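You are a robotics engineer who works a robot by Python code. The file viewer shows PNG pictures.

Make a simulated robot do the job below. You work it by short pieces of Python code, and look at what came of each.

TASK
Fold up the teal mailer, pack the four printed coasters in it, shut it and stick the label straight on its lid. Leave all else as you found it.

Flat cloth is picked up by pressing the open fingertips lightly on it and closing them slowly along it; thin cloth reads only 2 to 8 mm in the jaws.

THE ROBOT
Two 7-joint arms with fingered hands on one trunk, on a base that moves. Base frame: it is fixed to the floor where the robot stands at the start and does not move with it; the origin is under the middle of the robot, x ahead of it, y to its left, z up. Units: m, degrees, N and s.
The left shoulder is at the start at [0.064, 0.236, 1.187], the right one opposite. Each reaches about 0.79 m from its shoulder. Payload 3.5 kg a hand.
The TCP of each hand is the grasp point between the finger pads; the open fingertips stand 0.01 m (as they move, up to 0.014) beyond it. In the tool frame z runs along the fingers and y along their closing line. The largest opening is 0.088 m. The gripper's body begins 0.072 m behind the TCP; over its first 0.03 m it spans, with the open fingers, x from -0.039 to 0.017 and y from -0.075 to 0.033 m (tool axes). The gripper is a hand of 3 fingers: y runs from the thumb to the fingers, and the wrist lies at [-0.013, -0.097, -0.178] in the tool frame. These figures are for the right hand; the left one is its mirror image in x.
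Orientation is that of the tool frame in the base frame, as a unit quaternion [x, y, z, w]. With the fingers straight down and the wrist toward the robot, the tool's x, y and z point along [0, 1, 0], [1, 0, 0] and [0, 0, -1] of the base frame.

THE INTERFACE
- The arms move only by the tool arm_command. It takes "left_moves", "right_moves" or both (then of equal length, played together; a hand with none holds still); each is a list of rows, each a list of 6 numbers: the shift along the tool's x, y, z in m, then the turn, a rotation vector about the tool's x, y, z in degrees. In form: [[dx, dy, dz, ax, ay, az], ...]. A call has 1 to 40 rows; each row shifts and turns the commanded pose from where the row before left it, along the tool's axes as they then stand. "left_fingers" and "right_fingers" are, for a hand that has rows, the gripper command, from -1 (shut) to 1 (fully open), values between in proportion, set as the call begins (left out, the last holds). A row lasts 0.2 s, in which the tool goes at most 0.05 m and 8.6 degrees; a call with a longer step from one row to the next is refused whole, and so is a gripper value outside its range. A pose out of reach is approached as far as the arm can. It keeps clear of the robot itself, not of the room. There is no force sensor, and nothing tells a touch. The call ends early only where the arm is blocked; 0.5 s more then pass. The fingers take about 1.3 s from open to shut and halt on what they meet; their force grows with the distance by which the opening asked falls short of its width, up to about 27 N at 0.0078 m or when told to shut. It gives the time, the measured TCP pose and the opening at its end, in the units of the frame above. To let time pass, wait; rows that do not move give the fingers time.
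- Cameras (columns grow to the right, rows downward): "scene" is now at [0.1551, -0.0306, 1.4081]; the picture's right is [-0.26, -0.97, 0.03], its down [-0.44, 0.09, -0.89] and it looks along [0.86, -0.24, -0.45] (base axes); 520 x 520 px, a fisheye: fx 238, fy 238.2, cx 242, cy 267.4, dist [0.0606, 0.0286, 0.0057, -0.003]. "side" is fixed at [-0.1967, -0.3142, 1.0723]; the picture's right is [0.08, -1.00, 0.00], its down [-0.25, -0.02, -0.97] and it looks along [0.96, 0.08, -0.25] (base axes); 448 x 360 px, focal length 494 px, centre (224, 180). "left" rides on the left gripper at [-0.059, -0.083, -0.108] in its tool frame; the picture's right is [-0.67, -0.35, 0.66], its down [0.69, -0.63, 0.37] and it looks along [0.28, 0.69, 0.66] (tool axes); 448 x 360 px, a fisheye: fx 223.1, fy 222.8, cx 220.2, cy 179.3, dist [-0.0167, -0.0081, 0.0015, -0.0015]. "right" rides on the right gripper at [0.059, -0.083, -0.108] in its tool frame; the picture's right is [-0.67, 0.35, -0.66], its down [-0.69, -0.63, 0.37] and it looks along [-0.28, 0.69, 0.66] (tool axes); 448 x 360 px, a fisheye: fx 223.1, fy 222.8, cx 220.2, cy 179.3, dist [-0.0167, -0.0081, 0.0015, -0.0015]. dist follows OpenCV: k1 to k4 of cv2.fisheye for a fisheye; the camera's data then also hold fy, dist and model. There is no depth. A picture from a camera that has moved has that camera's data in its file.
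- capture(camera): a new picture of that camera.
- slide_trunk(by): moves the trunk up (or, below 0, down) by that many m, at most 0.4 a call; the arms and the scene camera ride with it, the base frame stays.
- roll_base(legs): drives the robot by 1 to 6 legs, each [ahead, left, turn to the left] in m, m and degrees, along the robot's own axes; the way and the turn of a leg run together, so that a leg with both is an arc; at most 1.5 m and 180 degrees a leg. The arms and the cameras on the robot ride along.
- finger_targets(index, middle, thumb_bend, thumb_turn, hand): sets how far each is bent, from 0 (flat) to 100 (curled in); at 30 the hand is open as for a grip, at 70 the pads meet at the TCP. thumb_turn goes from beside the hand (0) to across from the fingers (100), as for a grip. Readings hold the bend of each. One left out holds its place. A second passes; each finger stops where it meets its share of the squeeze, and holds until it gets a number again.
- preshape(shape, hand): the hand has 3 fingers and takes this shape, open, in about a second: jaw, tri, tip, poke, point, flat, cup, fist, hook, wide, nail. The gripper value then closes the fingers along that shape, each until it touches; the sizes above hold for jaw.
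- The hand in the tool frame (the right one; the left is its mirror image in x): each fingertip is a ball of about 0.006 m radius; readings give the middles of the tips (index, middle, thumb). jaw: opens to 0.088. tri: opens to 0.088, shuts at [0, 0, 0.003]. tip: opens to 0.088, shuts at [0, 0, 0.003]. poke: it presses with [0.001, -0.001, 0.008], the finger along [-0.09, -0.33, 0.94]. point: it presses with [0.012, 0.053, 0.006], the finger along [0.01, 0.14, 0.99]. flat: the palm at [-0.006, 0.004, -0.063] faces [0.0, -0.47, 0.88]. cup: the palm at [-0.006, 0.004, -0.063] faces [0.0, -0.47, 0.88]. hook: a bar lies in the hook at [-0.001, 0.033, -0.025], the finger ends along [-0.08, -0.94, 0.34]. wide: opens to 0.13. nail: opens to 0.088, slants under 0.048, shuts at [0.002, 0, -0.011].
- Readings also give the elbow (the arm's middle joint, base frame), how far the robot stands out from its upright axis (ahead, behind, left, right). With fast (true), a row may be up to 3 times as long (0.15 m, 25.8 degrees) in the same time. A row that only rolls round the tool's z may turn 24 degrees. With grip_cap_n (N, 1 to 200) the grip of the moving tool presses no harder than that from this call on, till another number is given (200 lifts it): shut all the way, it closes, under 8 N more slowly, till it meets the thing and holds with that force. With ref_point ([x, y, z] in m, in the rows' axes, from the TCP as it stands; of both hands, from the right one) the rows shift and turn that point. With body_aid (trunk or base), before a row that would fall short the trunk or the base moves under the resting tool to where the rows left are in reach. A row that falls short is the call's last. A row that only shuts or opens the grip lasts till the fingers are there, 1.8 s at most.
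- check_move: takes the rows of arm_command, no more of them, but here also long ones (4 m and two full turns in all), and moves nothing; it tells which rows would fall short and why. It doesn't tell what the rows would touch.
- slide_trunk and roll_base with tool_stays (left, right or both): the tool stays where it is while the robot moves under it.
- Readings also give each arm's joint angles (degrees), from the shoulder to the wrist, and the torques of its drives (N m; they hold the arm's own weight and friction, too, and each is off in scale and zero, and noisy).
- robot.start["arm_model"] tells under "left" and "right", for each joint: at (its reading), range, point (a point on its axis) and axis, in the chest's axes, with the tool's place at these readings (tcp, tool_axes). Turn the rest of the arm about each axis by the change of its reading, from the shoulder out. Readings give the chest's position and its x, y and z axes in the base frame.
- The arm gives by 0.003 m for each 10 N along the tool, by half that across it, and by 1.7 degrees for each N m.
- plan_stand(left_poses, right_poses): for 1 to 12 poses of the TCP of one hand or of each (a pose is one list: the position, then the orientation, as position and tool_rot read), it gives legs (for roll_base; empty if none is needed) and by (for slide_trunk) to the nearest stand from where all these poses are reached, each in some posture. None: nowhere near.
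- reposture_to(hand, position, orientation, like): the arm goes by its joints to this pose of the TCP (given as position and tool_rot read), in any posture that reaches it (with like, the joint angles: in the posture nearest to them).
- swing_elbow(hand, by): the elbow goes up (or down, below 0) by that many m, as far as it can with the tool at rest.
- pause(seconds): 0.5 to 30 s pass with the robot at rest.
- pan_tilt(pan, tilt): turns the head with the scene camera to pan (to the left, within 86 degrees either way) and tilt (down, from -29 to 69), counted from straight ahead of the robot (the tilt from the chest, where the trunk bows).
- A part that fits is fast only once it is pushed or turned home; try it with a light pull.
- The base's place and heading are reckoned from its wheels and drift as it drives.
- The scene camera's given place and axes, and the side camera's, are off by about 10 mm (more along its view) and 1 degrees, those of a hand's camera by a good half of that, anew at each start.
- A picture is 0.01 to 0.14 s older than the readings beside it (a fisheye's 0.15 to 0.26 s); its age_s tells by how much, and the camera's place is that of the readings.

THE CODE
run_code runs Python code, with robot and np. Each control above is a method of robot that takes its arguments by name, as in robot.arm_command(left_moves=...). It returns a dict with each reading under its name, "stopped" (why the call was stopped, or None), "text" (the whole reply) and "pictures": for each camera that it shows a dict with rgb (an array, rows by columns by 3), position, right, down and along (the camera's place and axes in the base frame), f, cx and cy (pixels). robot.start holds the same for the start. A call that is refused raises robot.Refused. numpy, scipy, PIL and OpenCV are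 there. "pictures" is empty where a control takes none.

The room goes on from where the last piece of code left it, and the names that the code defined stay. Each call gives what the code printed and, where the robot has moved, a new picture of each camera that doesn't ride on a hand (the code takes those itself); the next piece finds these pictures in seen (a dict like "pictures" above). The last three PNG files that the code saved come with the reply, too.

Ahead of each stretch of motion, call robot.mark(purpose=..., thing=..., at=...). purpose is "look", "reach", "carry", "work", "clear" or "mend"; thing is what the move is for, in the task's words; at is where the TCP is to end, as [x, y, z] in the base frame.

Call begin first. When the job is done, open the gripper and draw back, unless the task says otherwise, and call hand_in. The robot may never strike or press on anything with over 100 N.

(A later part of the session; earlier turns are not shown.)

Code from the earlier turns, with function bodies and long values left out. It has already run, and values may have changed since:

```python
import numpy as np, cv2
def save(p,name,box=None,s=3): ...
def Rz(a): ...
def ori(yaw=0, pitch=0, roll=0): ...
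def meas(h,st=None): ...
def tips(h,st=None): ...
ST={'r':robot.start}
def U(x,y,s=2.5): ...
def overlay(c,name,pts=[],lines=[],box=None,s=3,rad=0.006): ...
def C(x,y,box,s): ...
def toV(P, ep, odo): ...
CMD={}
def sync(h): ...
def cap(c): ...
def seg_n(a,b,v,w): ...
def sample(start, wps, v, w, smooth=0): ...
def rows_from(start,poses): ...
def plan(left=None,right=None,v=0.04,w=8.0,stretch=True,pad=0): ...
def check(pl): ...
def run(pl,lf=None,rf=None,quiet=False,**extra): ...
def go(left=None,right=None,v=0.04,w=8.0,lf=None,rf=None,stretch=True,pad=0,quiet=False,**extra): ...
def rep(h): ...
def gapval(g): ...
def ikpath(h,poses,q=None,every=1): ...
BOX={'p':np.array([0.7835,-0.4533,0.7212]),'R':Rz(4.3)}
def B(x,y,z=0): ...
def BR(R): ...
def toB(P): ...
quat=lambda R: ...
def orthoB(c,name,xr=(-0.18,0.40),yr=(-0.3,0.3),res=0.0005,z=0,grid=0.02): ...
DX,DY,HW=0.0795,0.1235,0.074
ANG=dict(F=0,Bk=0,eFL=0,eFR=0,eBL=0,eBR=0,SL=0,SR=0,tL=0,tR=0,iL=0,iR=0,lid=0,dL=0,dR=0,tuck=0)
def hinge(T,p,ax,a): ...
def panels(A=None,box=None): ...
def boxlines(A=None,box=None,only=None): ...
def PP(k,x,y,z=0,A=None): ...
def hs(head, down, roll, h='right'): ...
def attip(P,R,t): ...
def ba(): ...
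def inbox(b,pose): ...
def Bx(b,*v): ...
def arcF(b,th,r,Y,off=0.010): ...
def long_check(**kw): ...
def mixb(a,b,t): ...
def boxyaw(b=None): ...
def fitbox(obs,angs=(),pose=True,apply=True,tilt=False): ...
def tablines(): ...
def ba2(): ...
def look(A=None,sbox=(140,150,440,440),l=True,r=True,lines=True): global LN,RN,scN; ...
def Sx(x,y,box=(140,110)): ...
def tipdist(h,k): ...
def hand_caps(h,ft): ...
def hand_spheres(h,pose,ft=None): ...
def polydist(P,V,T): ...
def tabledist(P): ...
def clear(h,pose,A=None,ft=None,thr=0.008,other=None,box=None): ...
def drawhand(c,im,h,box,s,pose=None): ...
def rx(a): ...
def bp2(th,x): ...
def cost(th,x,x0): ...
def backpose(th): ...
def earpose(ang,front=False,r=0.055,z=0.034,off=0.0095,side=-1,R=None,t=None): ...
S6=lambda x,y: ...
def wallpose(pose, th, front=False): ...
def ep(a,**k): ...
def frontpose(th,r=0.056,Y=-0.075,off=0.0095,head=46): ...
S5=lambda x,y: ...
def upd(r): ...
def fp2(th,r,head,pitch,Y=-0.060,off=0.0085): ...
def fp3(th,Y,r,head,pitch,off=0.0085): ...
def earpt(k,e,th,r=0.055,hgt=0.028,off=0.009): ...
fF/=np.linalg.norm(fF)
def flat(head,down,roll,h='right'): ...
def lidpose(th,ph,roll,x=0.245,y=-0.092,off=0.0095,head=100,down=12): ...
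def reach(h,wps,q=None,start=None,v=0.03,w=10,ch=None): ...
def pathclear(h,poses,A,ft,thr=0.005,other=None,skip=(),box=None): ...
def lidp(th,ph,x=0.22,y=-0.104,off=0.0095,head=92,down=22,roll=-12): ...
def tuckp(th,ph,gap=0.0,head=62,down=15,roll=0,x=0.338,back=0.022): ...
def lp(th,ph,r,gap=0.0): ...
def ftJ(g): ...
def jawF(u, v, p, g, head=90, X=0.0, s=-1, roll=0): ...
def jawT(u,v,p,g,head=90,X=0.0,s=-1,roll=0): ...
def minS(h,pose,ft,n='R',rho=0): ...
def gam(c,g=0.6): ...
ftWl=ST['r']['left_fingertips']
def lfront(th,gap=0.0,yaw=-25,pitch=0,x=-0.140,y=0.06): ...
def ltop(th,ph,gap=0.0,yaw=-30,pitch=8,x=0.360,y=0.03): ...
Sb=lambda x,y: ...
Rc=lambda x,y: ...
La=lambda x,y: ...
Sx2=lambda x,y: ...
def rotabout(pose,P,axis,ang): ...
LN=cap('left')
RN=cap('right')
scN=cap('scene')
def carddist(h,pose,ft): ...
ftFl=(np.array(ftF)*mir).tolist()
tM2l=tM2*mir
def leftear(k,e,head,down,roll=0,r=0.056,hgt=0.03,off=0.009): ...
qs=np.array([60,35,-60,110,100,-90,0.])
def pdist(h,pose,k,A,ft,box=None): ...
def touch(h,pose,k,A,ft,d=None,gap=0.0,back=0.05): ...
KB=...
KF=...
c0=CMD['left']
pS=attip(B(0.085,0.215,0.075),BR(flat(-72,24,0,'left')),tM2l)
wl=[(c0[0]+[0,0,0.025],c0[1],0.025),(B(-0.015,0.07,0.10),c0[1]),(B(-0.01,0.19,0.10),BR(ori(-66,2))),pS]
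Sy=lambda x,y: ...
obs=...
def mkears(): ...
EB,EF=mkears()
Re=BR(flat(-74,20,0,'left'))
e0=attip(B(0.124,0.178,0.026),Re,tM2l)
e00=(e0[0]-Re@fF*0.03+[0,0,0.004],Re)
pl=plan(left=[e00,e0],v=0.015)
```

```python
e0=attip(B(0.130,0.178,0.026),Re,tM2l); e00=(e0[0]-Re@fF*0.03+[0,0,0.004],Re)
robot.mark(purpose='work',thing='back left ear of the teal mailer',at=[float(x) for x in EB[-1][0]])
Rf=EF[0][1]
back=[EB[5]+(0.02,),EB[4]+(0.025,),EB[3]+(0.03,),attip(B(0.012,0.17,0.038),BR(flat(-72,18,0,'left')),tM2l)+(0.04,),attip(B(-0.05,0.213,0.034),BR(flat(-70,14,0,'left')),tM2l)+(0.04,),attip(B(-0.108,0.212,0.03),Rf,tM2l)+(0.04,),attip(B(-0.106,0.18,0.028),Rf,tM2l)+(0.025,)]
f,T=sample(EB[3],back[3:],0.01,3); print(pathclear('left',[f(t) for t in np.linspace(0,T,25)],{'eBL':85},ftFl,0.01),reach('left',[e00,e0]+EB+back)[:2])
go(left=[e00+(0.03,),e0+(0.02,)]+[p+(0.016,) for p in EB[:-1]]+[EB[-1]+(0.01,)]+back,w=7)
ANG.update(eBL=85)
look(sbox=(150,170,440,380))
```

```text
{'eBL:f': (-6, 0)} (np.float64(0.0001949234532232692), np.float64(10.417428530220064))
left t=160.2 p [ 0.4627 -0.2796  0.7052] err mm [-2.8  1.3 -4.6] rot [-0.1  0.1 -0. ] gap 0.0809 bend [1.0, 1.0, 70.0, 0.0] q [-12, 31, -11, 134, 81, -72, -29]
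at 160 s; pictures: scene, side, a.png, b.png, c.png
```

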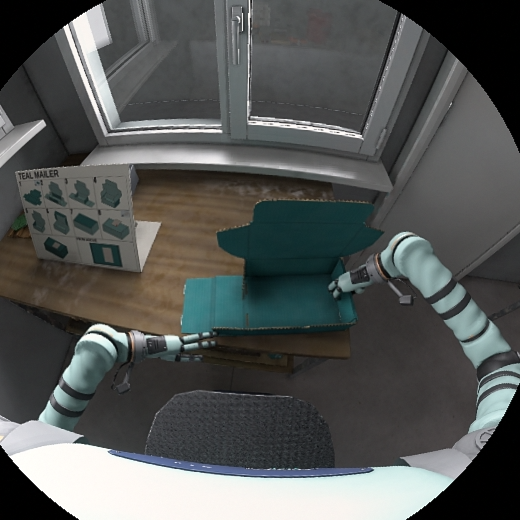

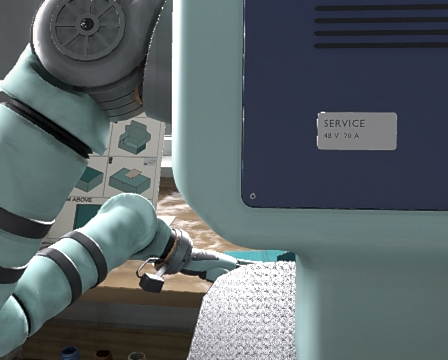

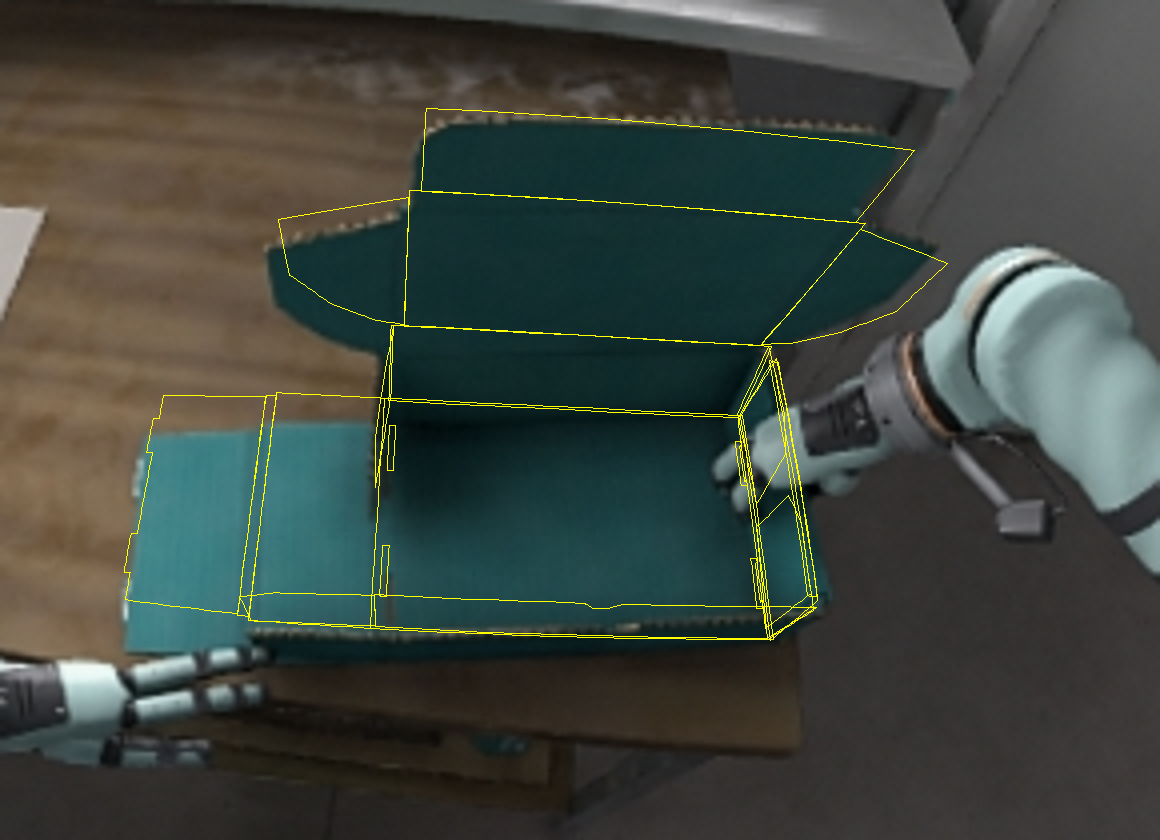

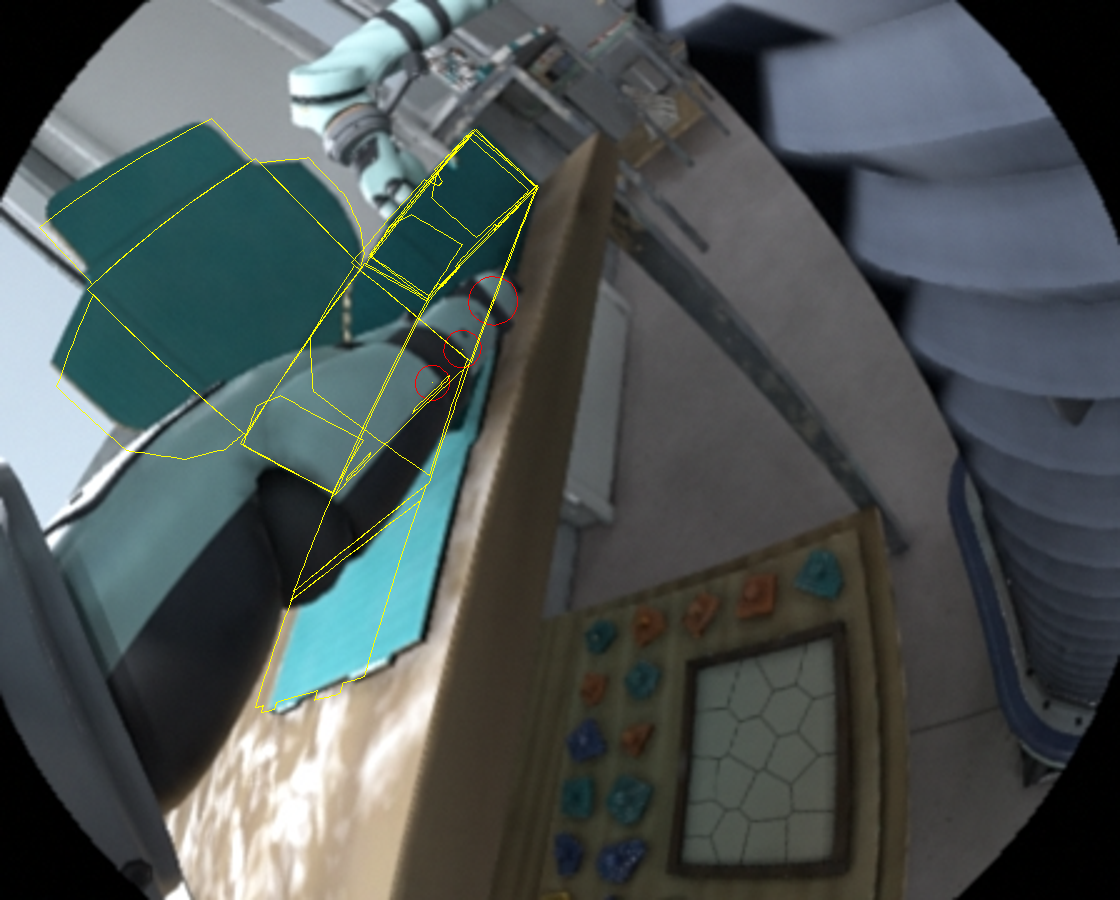

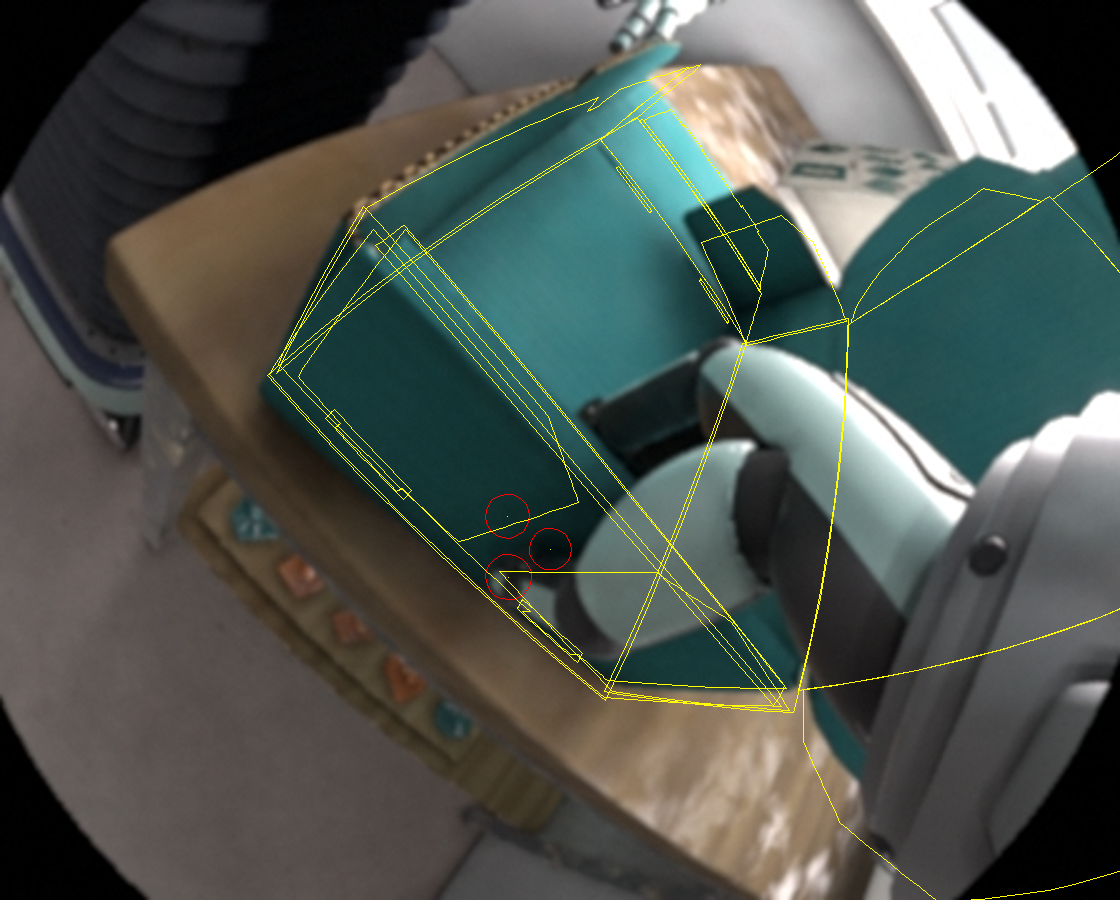

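```python
obs=[(LN,'iLf',U(272,712)),(LN,'iLn',U(422,642)),(LN,'dL1',U(52,362)),(LN,'FR',U(474,131)),
(scN,'iLf',Sy(147,435)),(scN,'iLn',Sy(127,651)),(scN,'dL1',Sy(266,248)),(scN,'dR1',Sy(938,246)),(scN,'notch',Sy(630,628)),(scN,'hL',Sy(381,353)),(scN,'eLn',Sy(250,636)),
(RN,('SR',-DX,-0.1245),U(262,388)),(RN,('SR',DX,-0.1245),U(606,685)),(RN,'FR',U(352,212)),(RN,'eLfb',U(686,213)),(RN,'eLf',U(750,186))]
fitbox(obs,angs=('F','Bk','lid','eFL','eBL'))
print(toB(tips('left')),toB(tips('right')),clear('left',meas('left'),None,None,0.01)); rep('right')
overlay(scN,'a.png',[],boxlines(),box=(150,170,440,380),s=4)
```

```text
pose [ 0.6033 -0.53    5.3893] {'F': np.float64(85.8), 'Bk': np.float64(82.7), 'lid': np.float64(17.7), 'eFL': np.float64(1.4), 'eBL': np.float64(80.5)} res [-2.   0.9 -1.7 -0.3 -4.3 -1.1  0.5 -1.1  0.1  0.2 -0.  -0.2 -1.5 -0.7  1.1 -0.  -4.6 -0.7 -1.  -0.2 -0.6 -0.  -1.2 -0.3  3.5 -1.5 -1.5  4.7 -0.7
  0.4  4.5 -0.7]
[[-0.1043  0.1914  0.0241]
 [-0.0837  0.1881  0.0225]
 [-0.1386  0.219   0.0346]] [[-0.0068 -0.1131  0.0254]
 [ 0.0099 -0.1123  0.0262]
 [ 0.0007 -0.1284  0.028 ]] {'eFL:f': -3}
right t=160.2 p [ 0.6145 -0.6508  0.7505] err mm [ 1.1 -0.3  4.8] rot [ 0.2 -0.3  0.1] gap 0.0093 bend [70.0, 68.0, 65.0, 100.0] q [32, 58, -25, 111, 107, -89, -28]
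at 160 s; pictures: a.png
```

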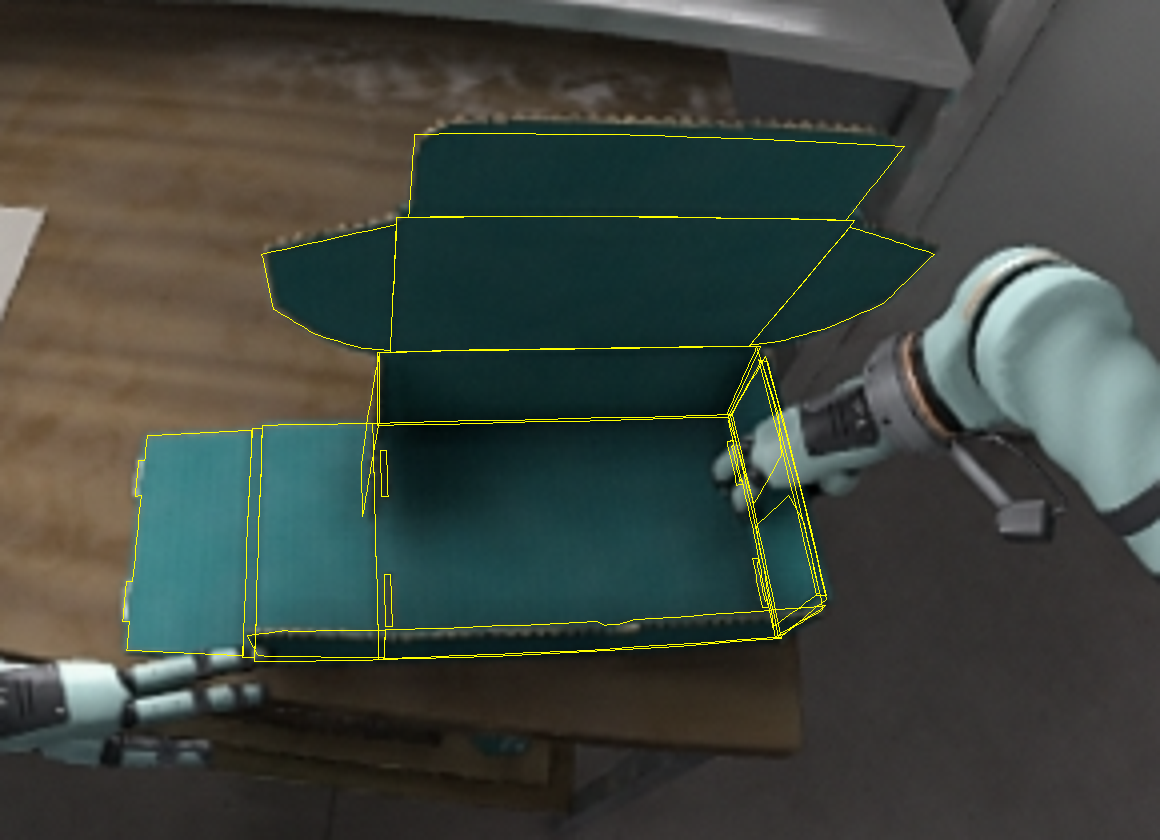

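```python
ANG.update(eBL=84)
EB,EF=mkears(); EF=[(p[0]+[0,0,0.002],p[1]) for p in EF]
out=[EF[5]+(0.02,),EF[4]+(0.025,),EF[3]+(0.03,),attip(B(-0.025,0.165,0.038),BR(flat(-78,24,5,'left')),tM2l)+(0.04,),attip(B(-0.02,0.28,0.04),BR(flat(-78,16,0,'left')),tM2l)+(0.04,)]
print(reach('left',EF[1:]+out)[:2],carddist('left',out[-1][:2],ftFl),clear('left',out[-1][:2],None,ftFl,0.02))
robot.mark(purpose='work',thing='front left ear of the teal mailer',at=[float(x) for x in EF[-1][0]])
go(left=[p+(0.016,) for p in EF[1:-1]]+[EF[-1]+(0.01,)]+out[:4],w=7)
ANG.update(eFL=84)
look(sbox=(150,170,440,380))
```

```text
(np.float64(0.0002581119671244021), np.float64(7.084382224027223)) 141 {}
left t=163.7 p [ 0.5228 -0.2888  0.7373] err mm [-1.5  0.5 -1. ] rot [-0.2  0.1  0.2] gap 0.0809 bend [1.0, 0.0, 70.0, 0.0] q [12, 34, -16, 129, 87, -94, 1]
at 164 s; pictures: scene, side, a.png, b.png, c.png
```

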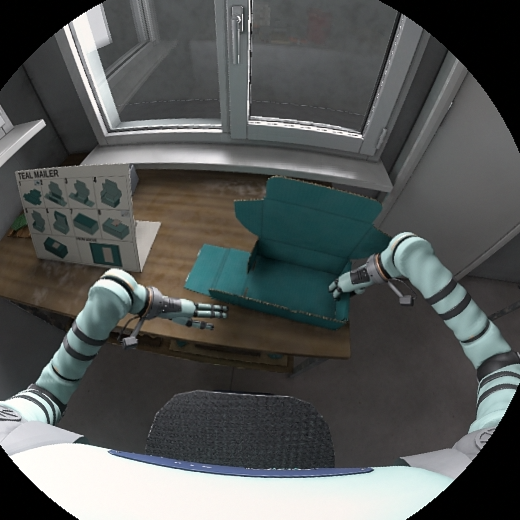

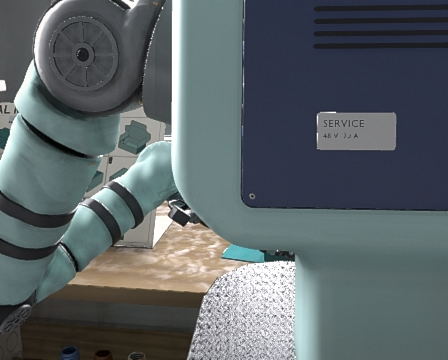

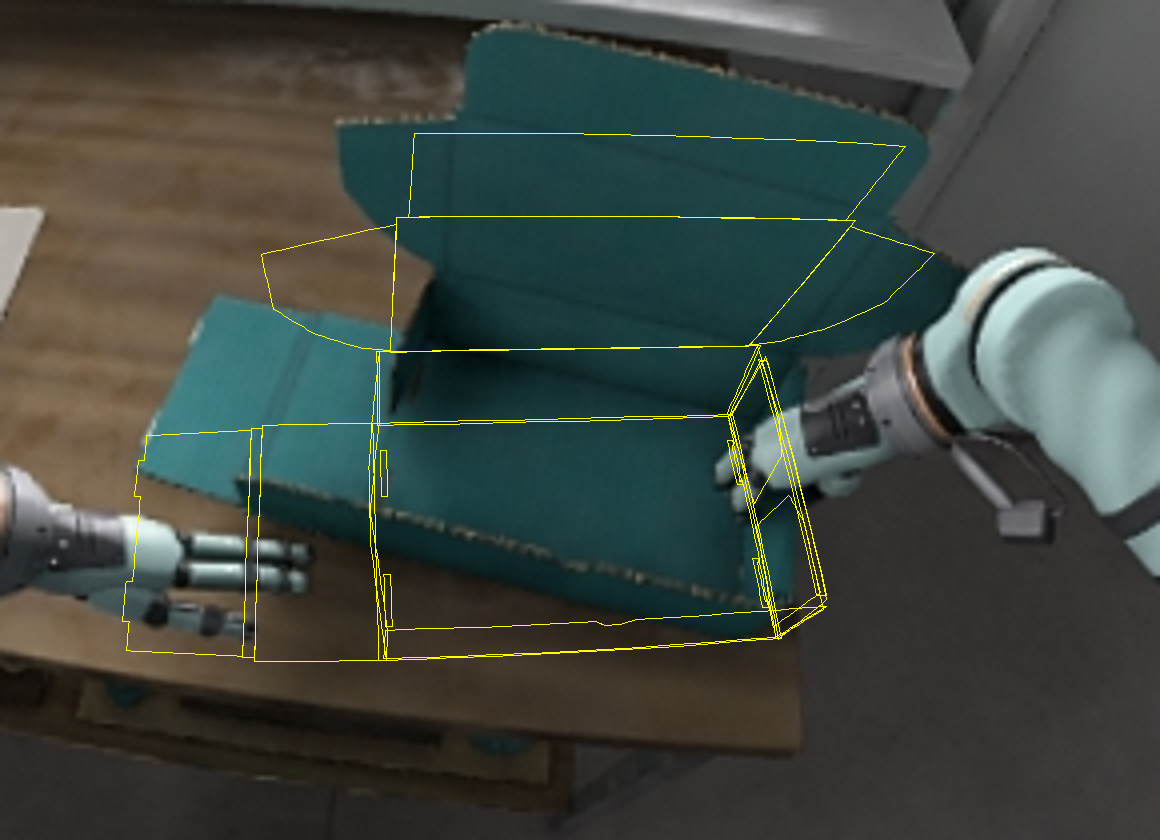

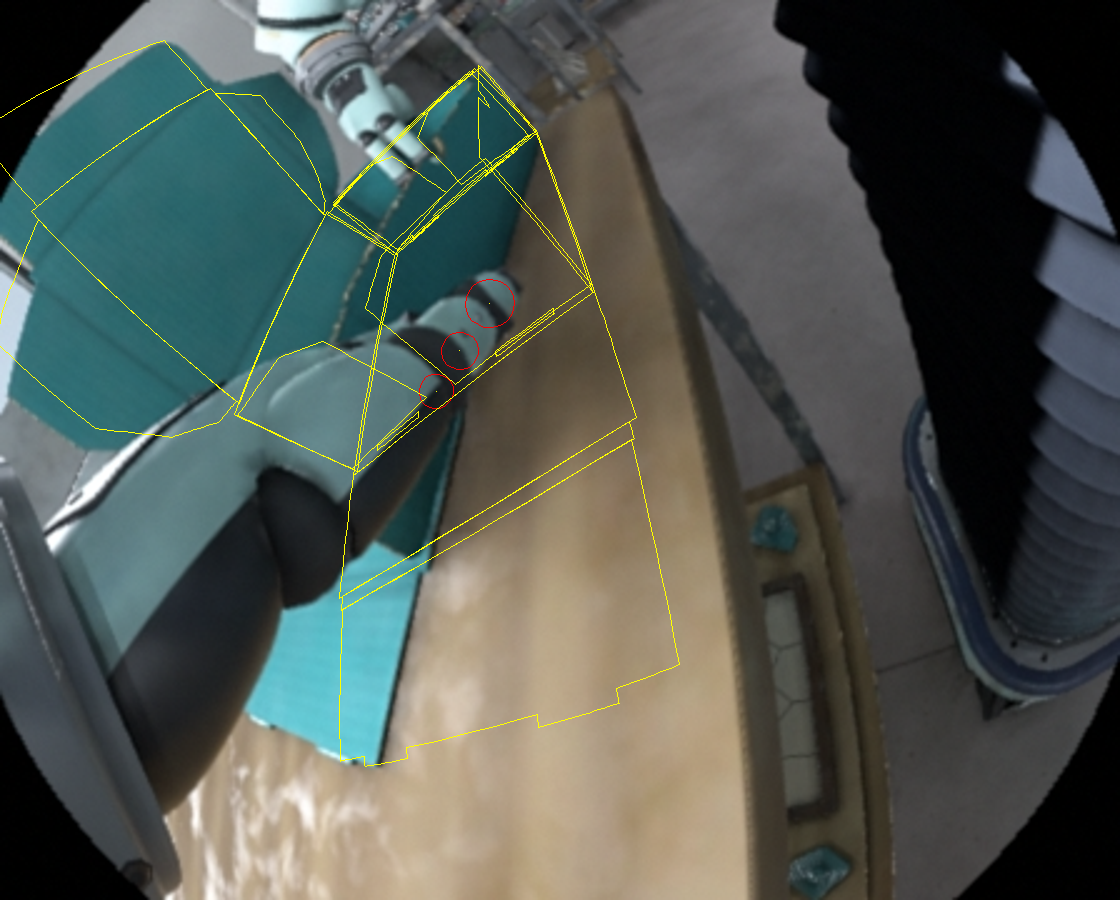

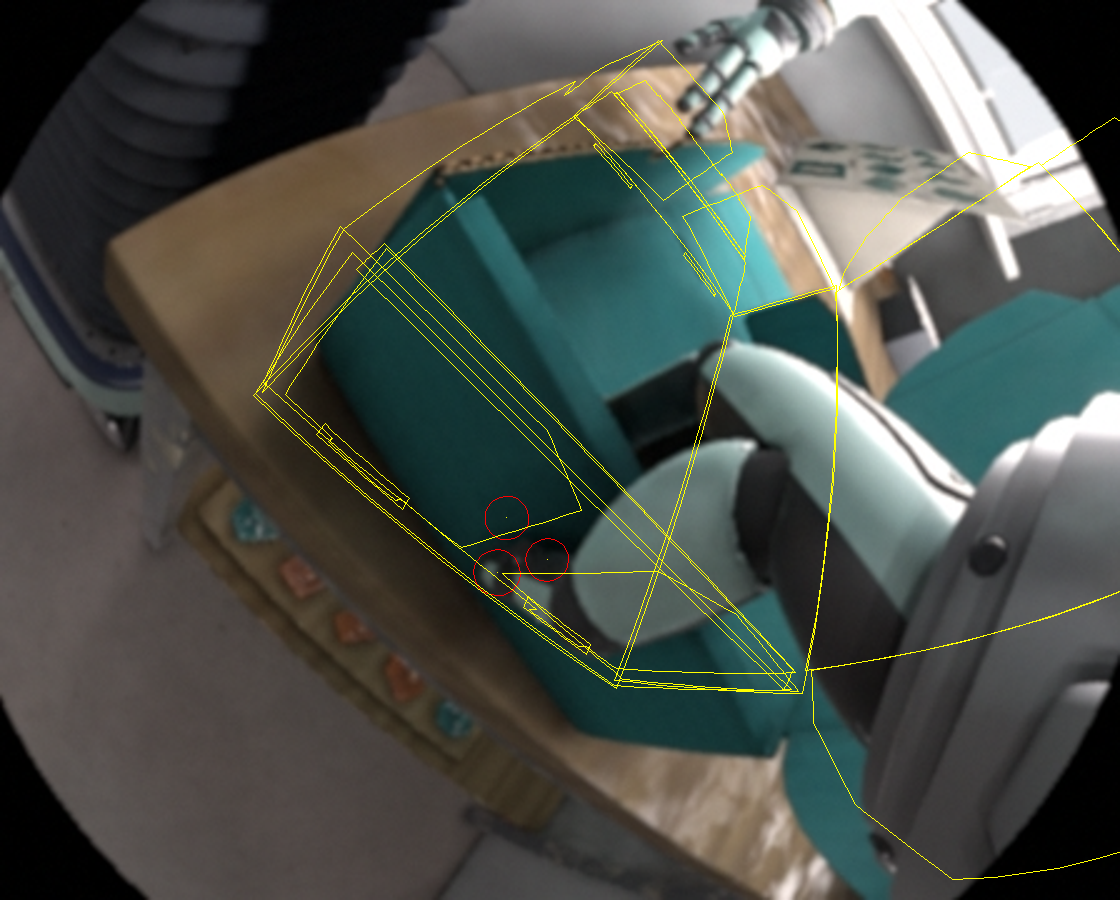

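```python
save(gam(LN,0.6),'a.png',(90,130,230,320),6)
save(gam(scN,0.6),'b.png',(175,225,300,335),8)
save(gam(RN,0.6),'c.png',(160,30,350,170),6)
rep('right'); print(ST['r']['right_fingertips'],ST['r']['right_joint torques'])
```

```text
right t=163.7 p [ 0.614  -0.6505  0.75  ] err mm [ 0.6 -0.   4.3] rot [ 0.2 -0.3 -0.1] gap 0.0089 bend [67.0, 70.0, 65.0, 100.0] q [32, 58, -25, 111, 107, -89, -27]
[[0.0069, 0.0099, 0.003], [-0.0091, 0.007, 0.001], [0.0027, -0.0071, 0.0009]] [5.88, 7.6, 2.68, 1.42, -0.08, -0.34, -0.17]
at 164 s; pictures: a.png, b.png, c.png
```

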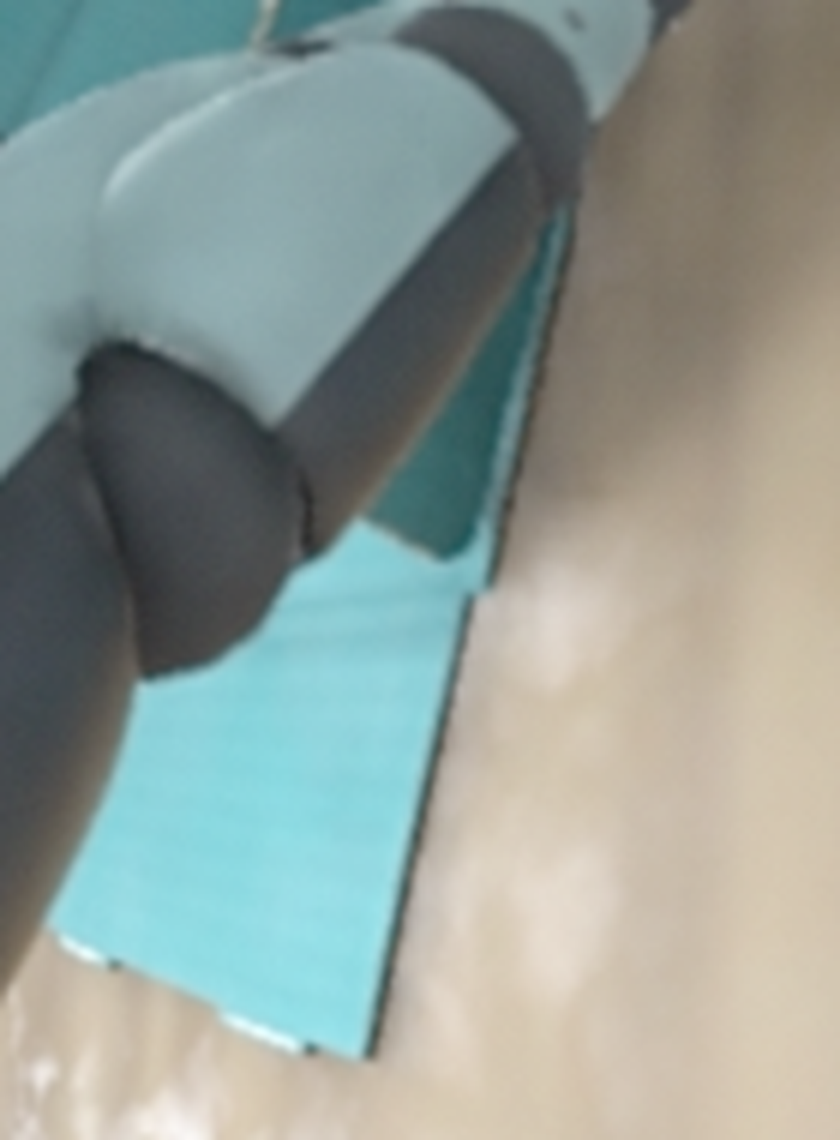

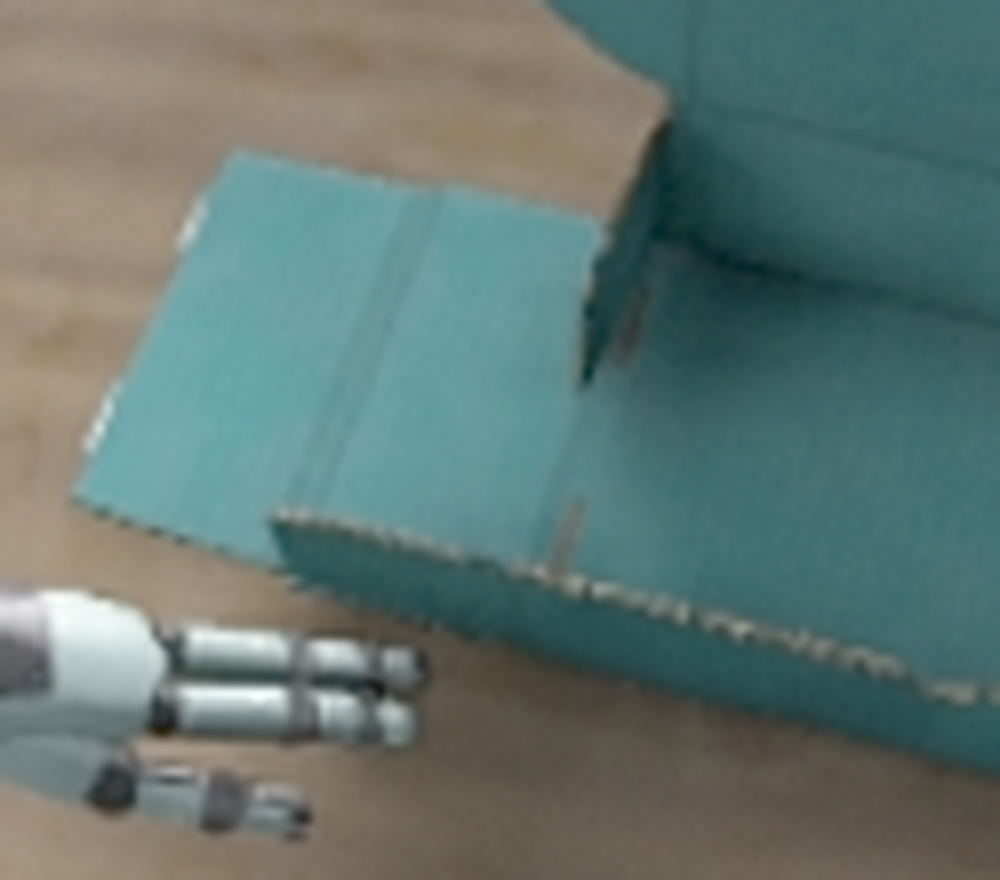

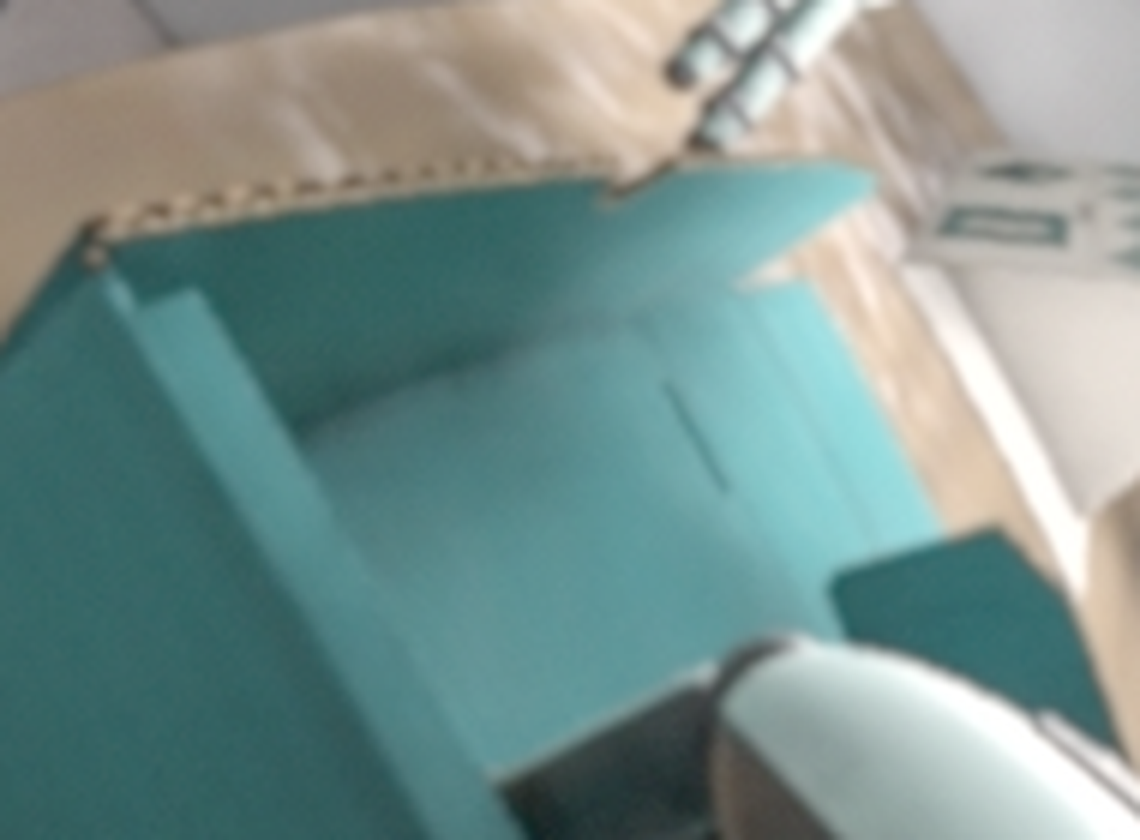

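```python
Sb=lambda x,y: C(x,y,(175,225,300,335),8)
BOX.update(p=np.array([0.64,-0.533,0.7222]),R=Rz(-12)); ANG.update(eFL=3)
obs=[(scN,'iLf',Sb(235,150)),(scN,'iLn',Sb(73,497)),(scN,'dL1',Sy(336,122)),(scN,'notch',Sy(578,567)),(scN,'hL',Sb(668,100)),(scN,'eLn',Sb(272,520)),(scN,'eLfb',Sb(585,385)),(scN,'sLf',Sb(633,328)),
(RN,('SR',-DX,-0.1245),U(320,352)),(RN,('SR',DX,-0.1245),U(578,732)),(LN,'iLn',U(380,766)),(LN,'iLf',U(245,710))]
fitbox(obs,angs=('F','Bk','lid','eFL','eBL'))
pR0=CMD['right']
tiltR=(np.array([pR0[0][0],pR0[0][1]+0.002,0.7222+0.0295]),ori(92,20,-14))
c0=CMD['left']
Bz={'p':np.array([0.618,-0.53,0.7222]),'R':Rz(-2)}
pL=attip(Bx(Bz,-0.035,0.315,0.016),Bz['R']@flat(-62,14,0,'left'),tM2l)
wl=[(c0[0]+[-0.015,0.07,0.0],c0[1]),pL]
print(reach('left',wl)[:2],reach('right',[tiltR])[:2],carddist('left',pL,ftFl),clear('left',pL,None,ftFl,0.02,box=Bz),clear('left',pL,None,ftFl,0.02))
```

```text
pose [  0.6398  -0.5325 -11.6577] {'F': np.float64(81.3), 'Bk': np.float64(83.2), 'lid': np.float64(16.8), 'eFL': np.float64(2.3), 'eBL': np.float64(85.9)} res [-0.3  0.7  0.3  0.9 -1.7 -0.3 -2.5 -0.2 -0.6 -1.6 -0.1 -0.  -0.2  0.7 -0.2 -0.6 -1.9 -1.3  4.3  2.8 -0.7 -1.2 -0.6  0.3]
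(np.float64(2.77351410221987e-05), np.float64(14.552878823031676)) (np.float64(0.00010977680561941166), np.float64(34.04920178283648)) 96 {'table:f': 10, 'table:th': 18} {'table:f': 10, 'table:th': 18}
at 164 s; pictures: none, as the robot has not moved
```

```python
tiltR=(np.array([pR0[0][0],pR0[0][1]+0.002,0.7222+0.029]),ori(92,12,-12))
robot.mark(purpose='work',thing='teal mailer (tip its left flap off the table)',at=[float(x) for x in tiltR[0]])
go(left=wl,right=[tiltR],v=0.028,w=4)
look(sbox=(150,170,440,380))
```

```text
left t=166.1 p [ 0.5504 -0.144   0.7002] err mm [-0.1  0.2 -0.4] rot [-0.  -0.   0.1] gap 0.0809 bend [1.0, 0.0, 70.0, 0.0] q [-2, 35, 9, 113, 106, -85, -38]
right t=166.1 p [ 0.6139 -0.6494  0.7535] err mm [ 0.5 -0.9  2.3] rot [-0.3 -0.3  0. ] gap 0.008 bend [71.0, 65.0, 66.0, 100.0] q [19, 53, -11, 109, 116, -79, -51]
at 166 s; pictures: scene, side, a.png, b.png, c.png
```

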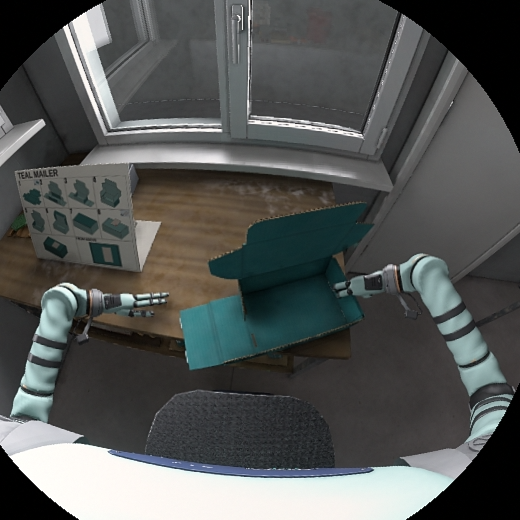

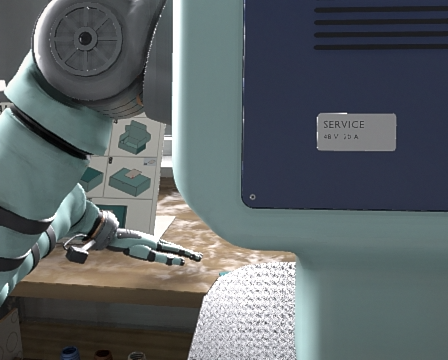

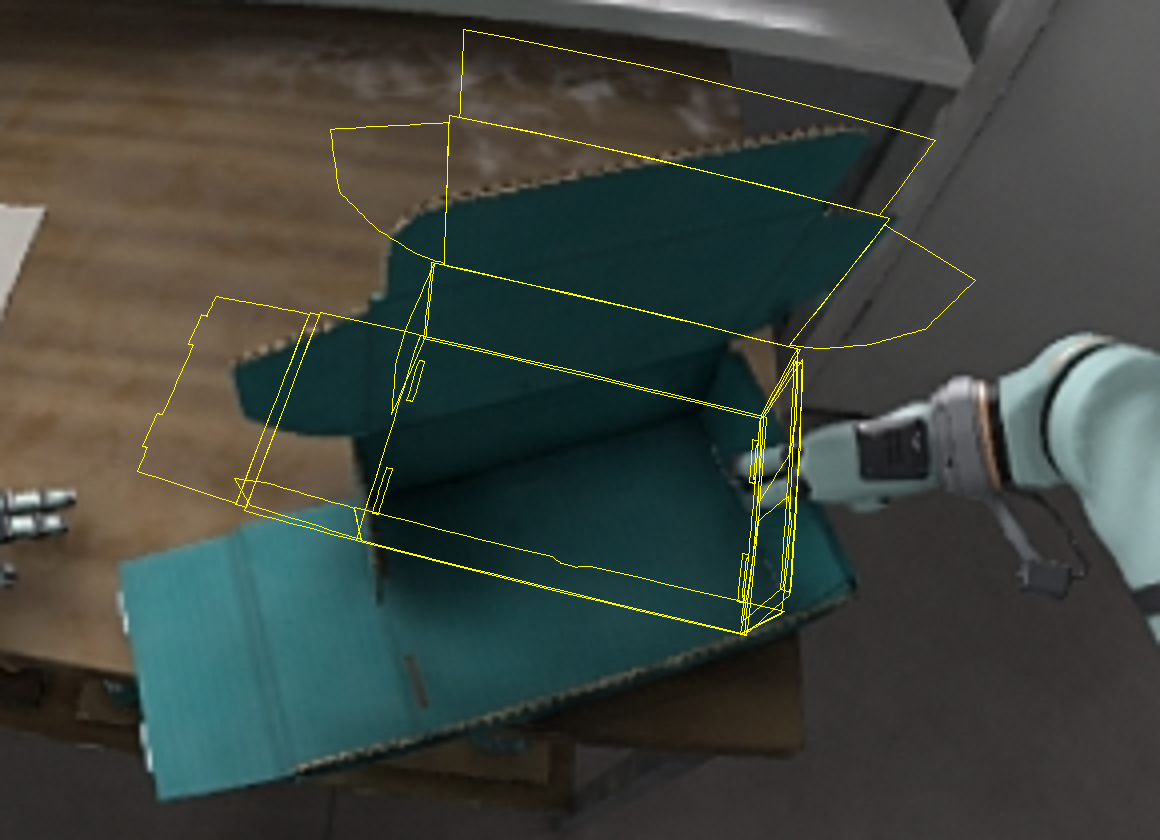

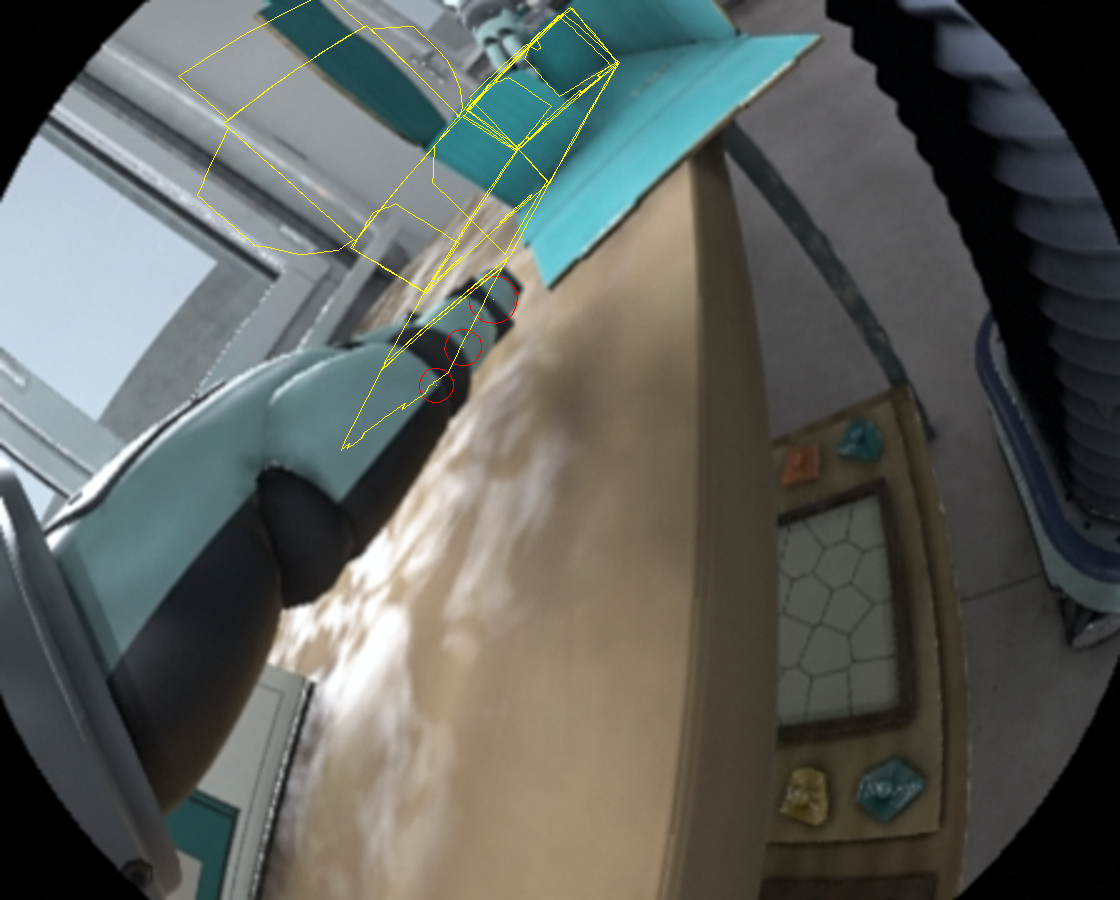

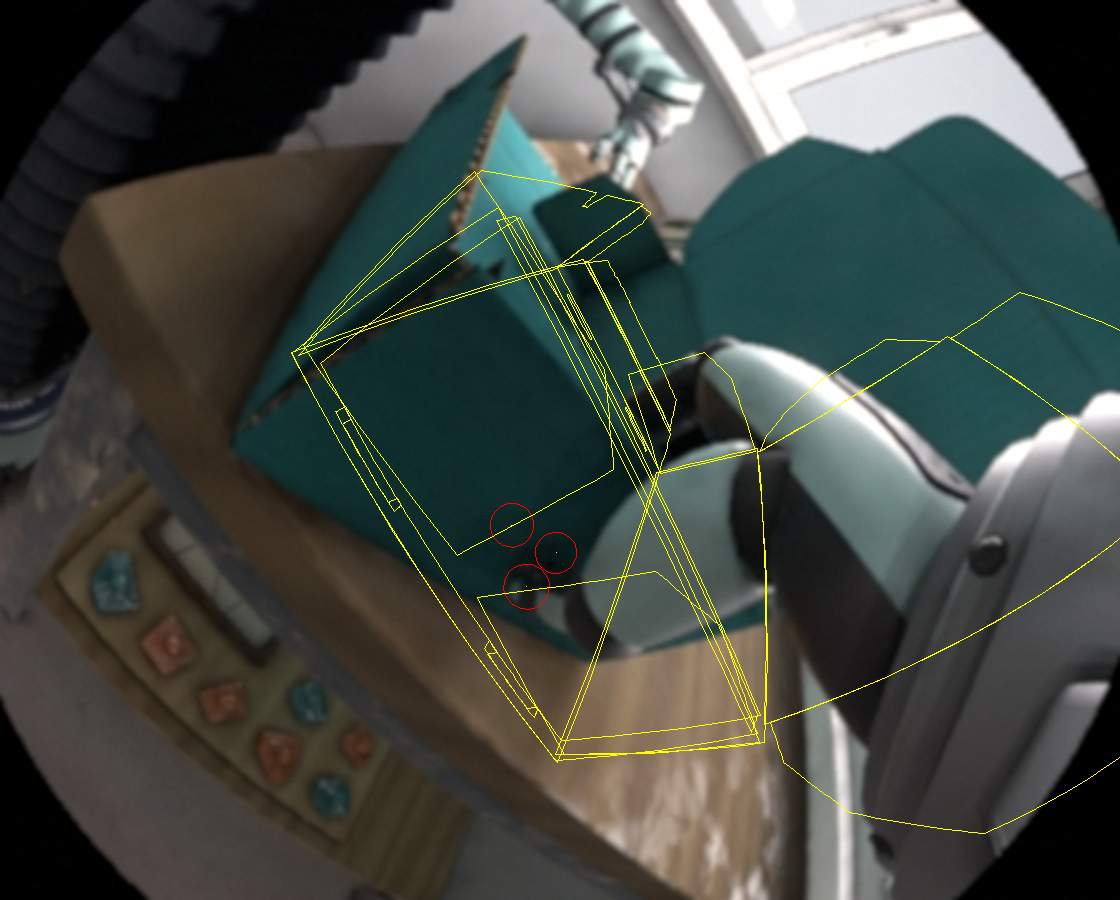

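```python
BOX.update(p=np.array([0.57,-0.54,0.7222]),R=Rz(22))
obs=[(scN,'iLf',Sy(120,563)),(scN,'iLn',Sy(160,800)),(scN,'dL1',Sy(233,368)),(scN,'sLn',Sy(415,682)),(scN,'eLn',Sy(298,772)),(scN,'FR',Sy(855,590)),(scN,'bRf',Sy(700,412)),
(RN,('SR',-DX,-0.1245),U(232,440)),(RN,'FR',U(457,235)),(LN,'iLn',U(820,37)),(LN,'iLf',U(548,287))]
fitbox(obs,angs=('F','Bk','lid'))
overlay(scN,'a.png',[],boxlines(),box=(150,170,440,400),s=4)
save(gam(RN,0.6),'c.png',(70,0,330,280),3.8)
print(toB(tips('right')))
```

```text
pose [ 0.5786 -0.5306 19.1962] {'F': np.float64(84.2), 'Bk': np.float64(-27.4), 'lid': np.float64(-0.6)} res [-1.   0.6 -0.9 -0.1 -0.7  0.1 -0.9  0.2 -2.2 -1.6 -1.3  1.5 -1.1 -0.5 -1.5  0.3 -9.8  4.4  0.8  0.  -0.   1.2]
[[-0.0083 -0.1145  0.0294]
 [ 0.0081 -0.1163  0.033 ]
 [-0.0025 -0.1311  0.031 ]]
at 166 s; pictures: a.png, c.png
```

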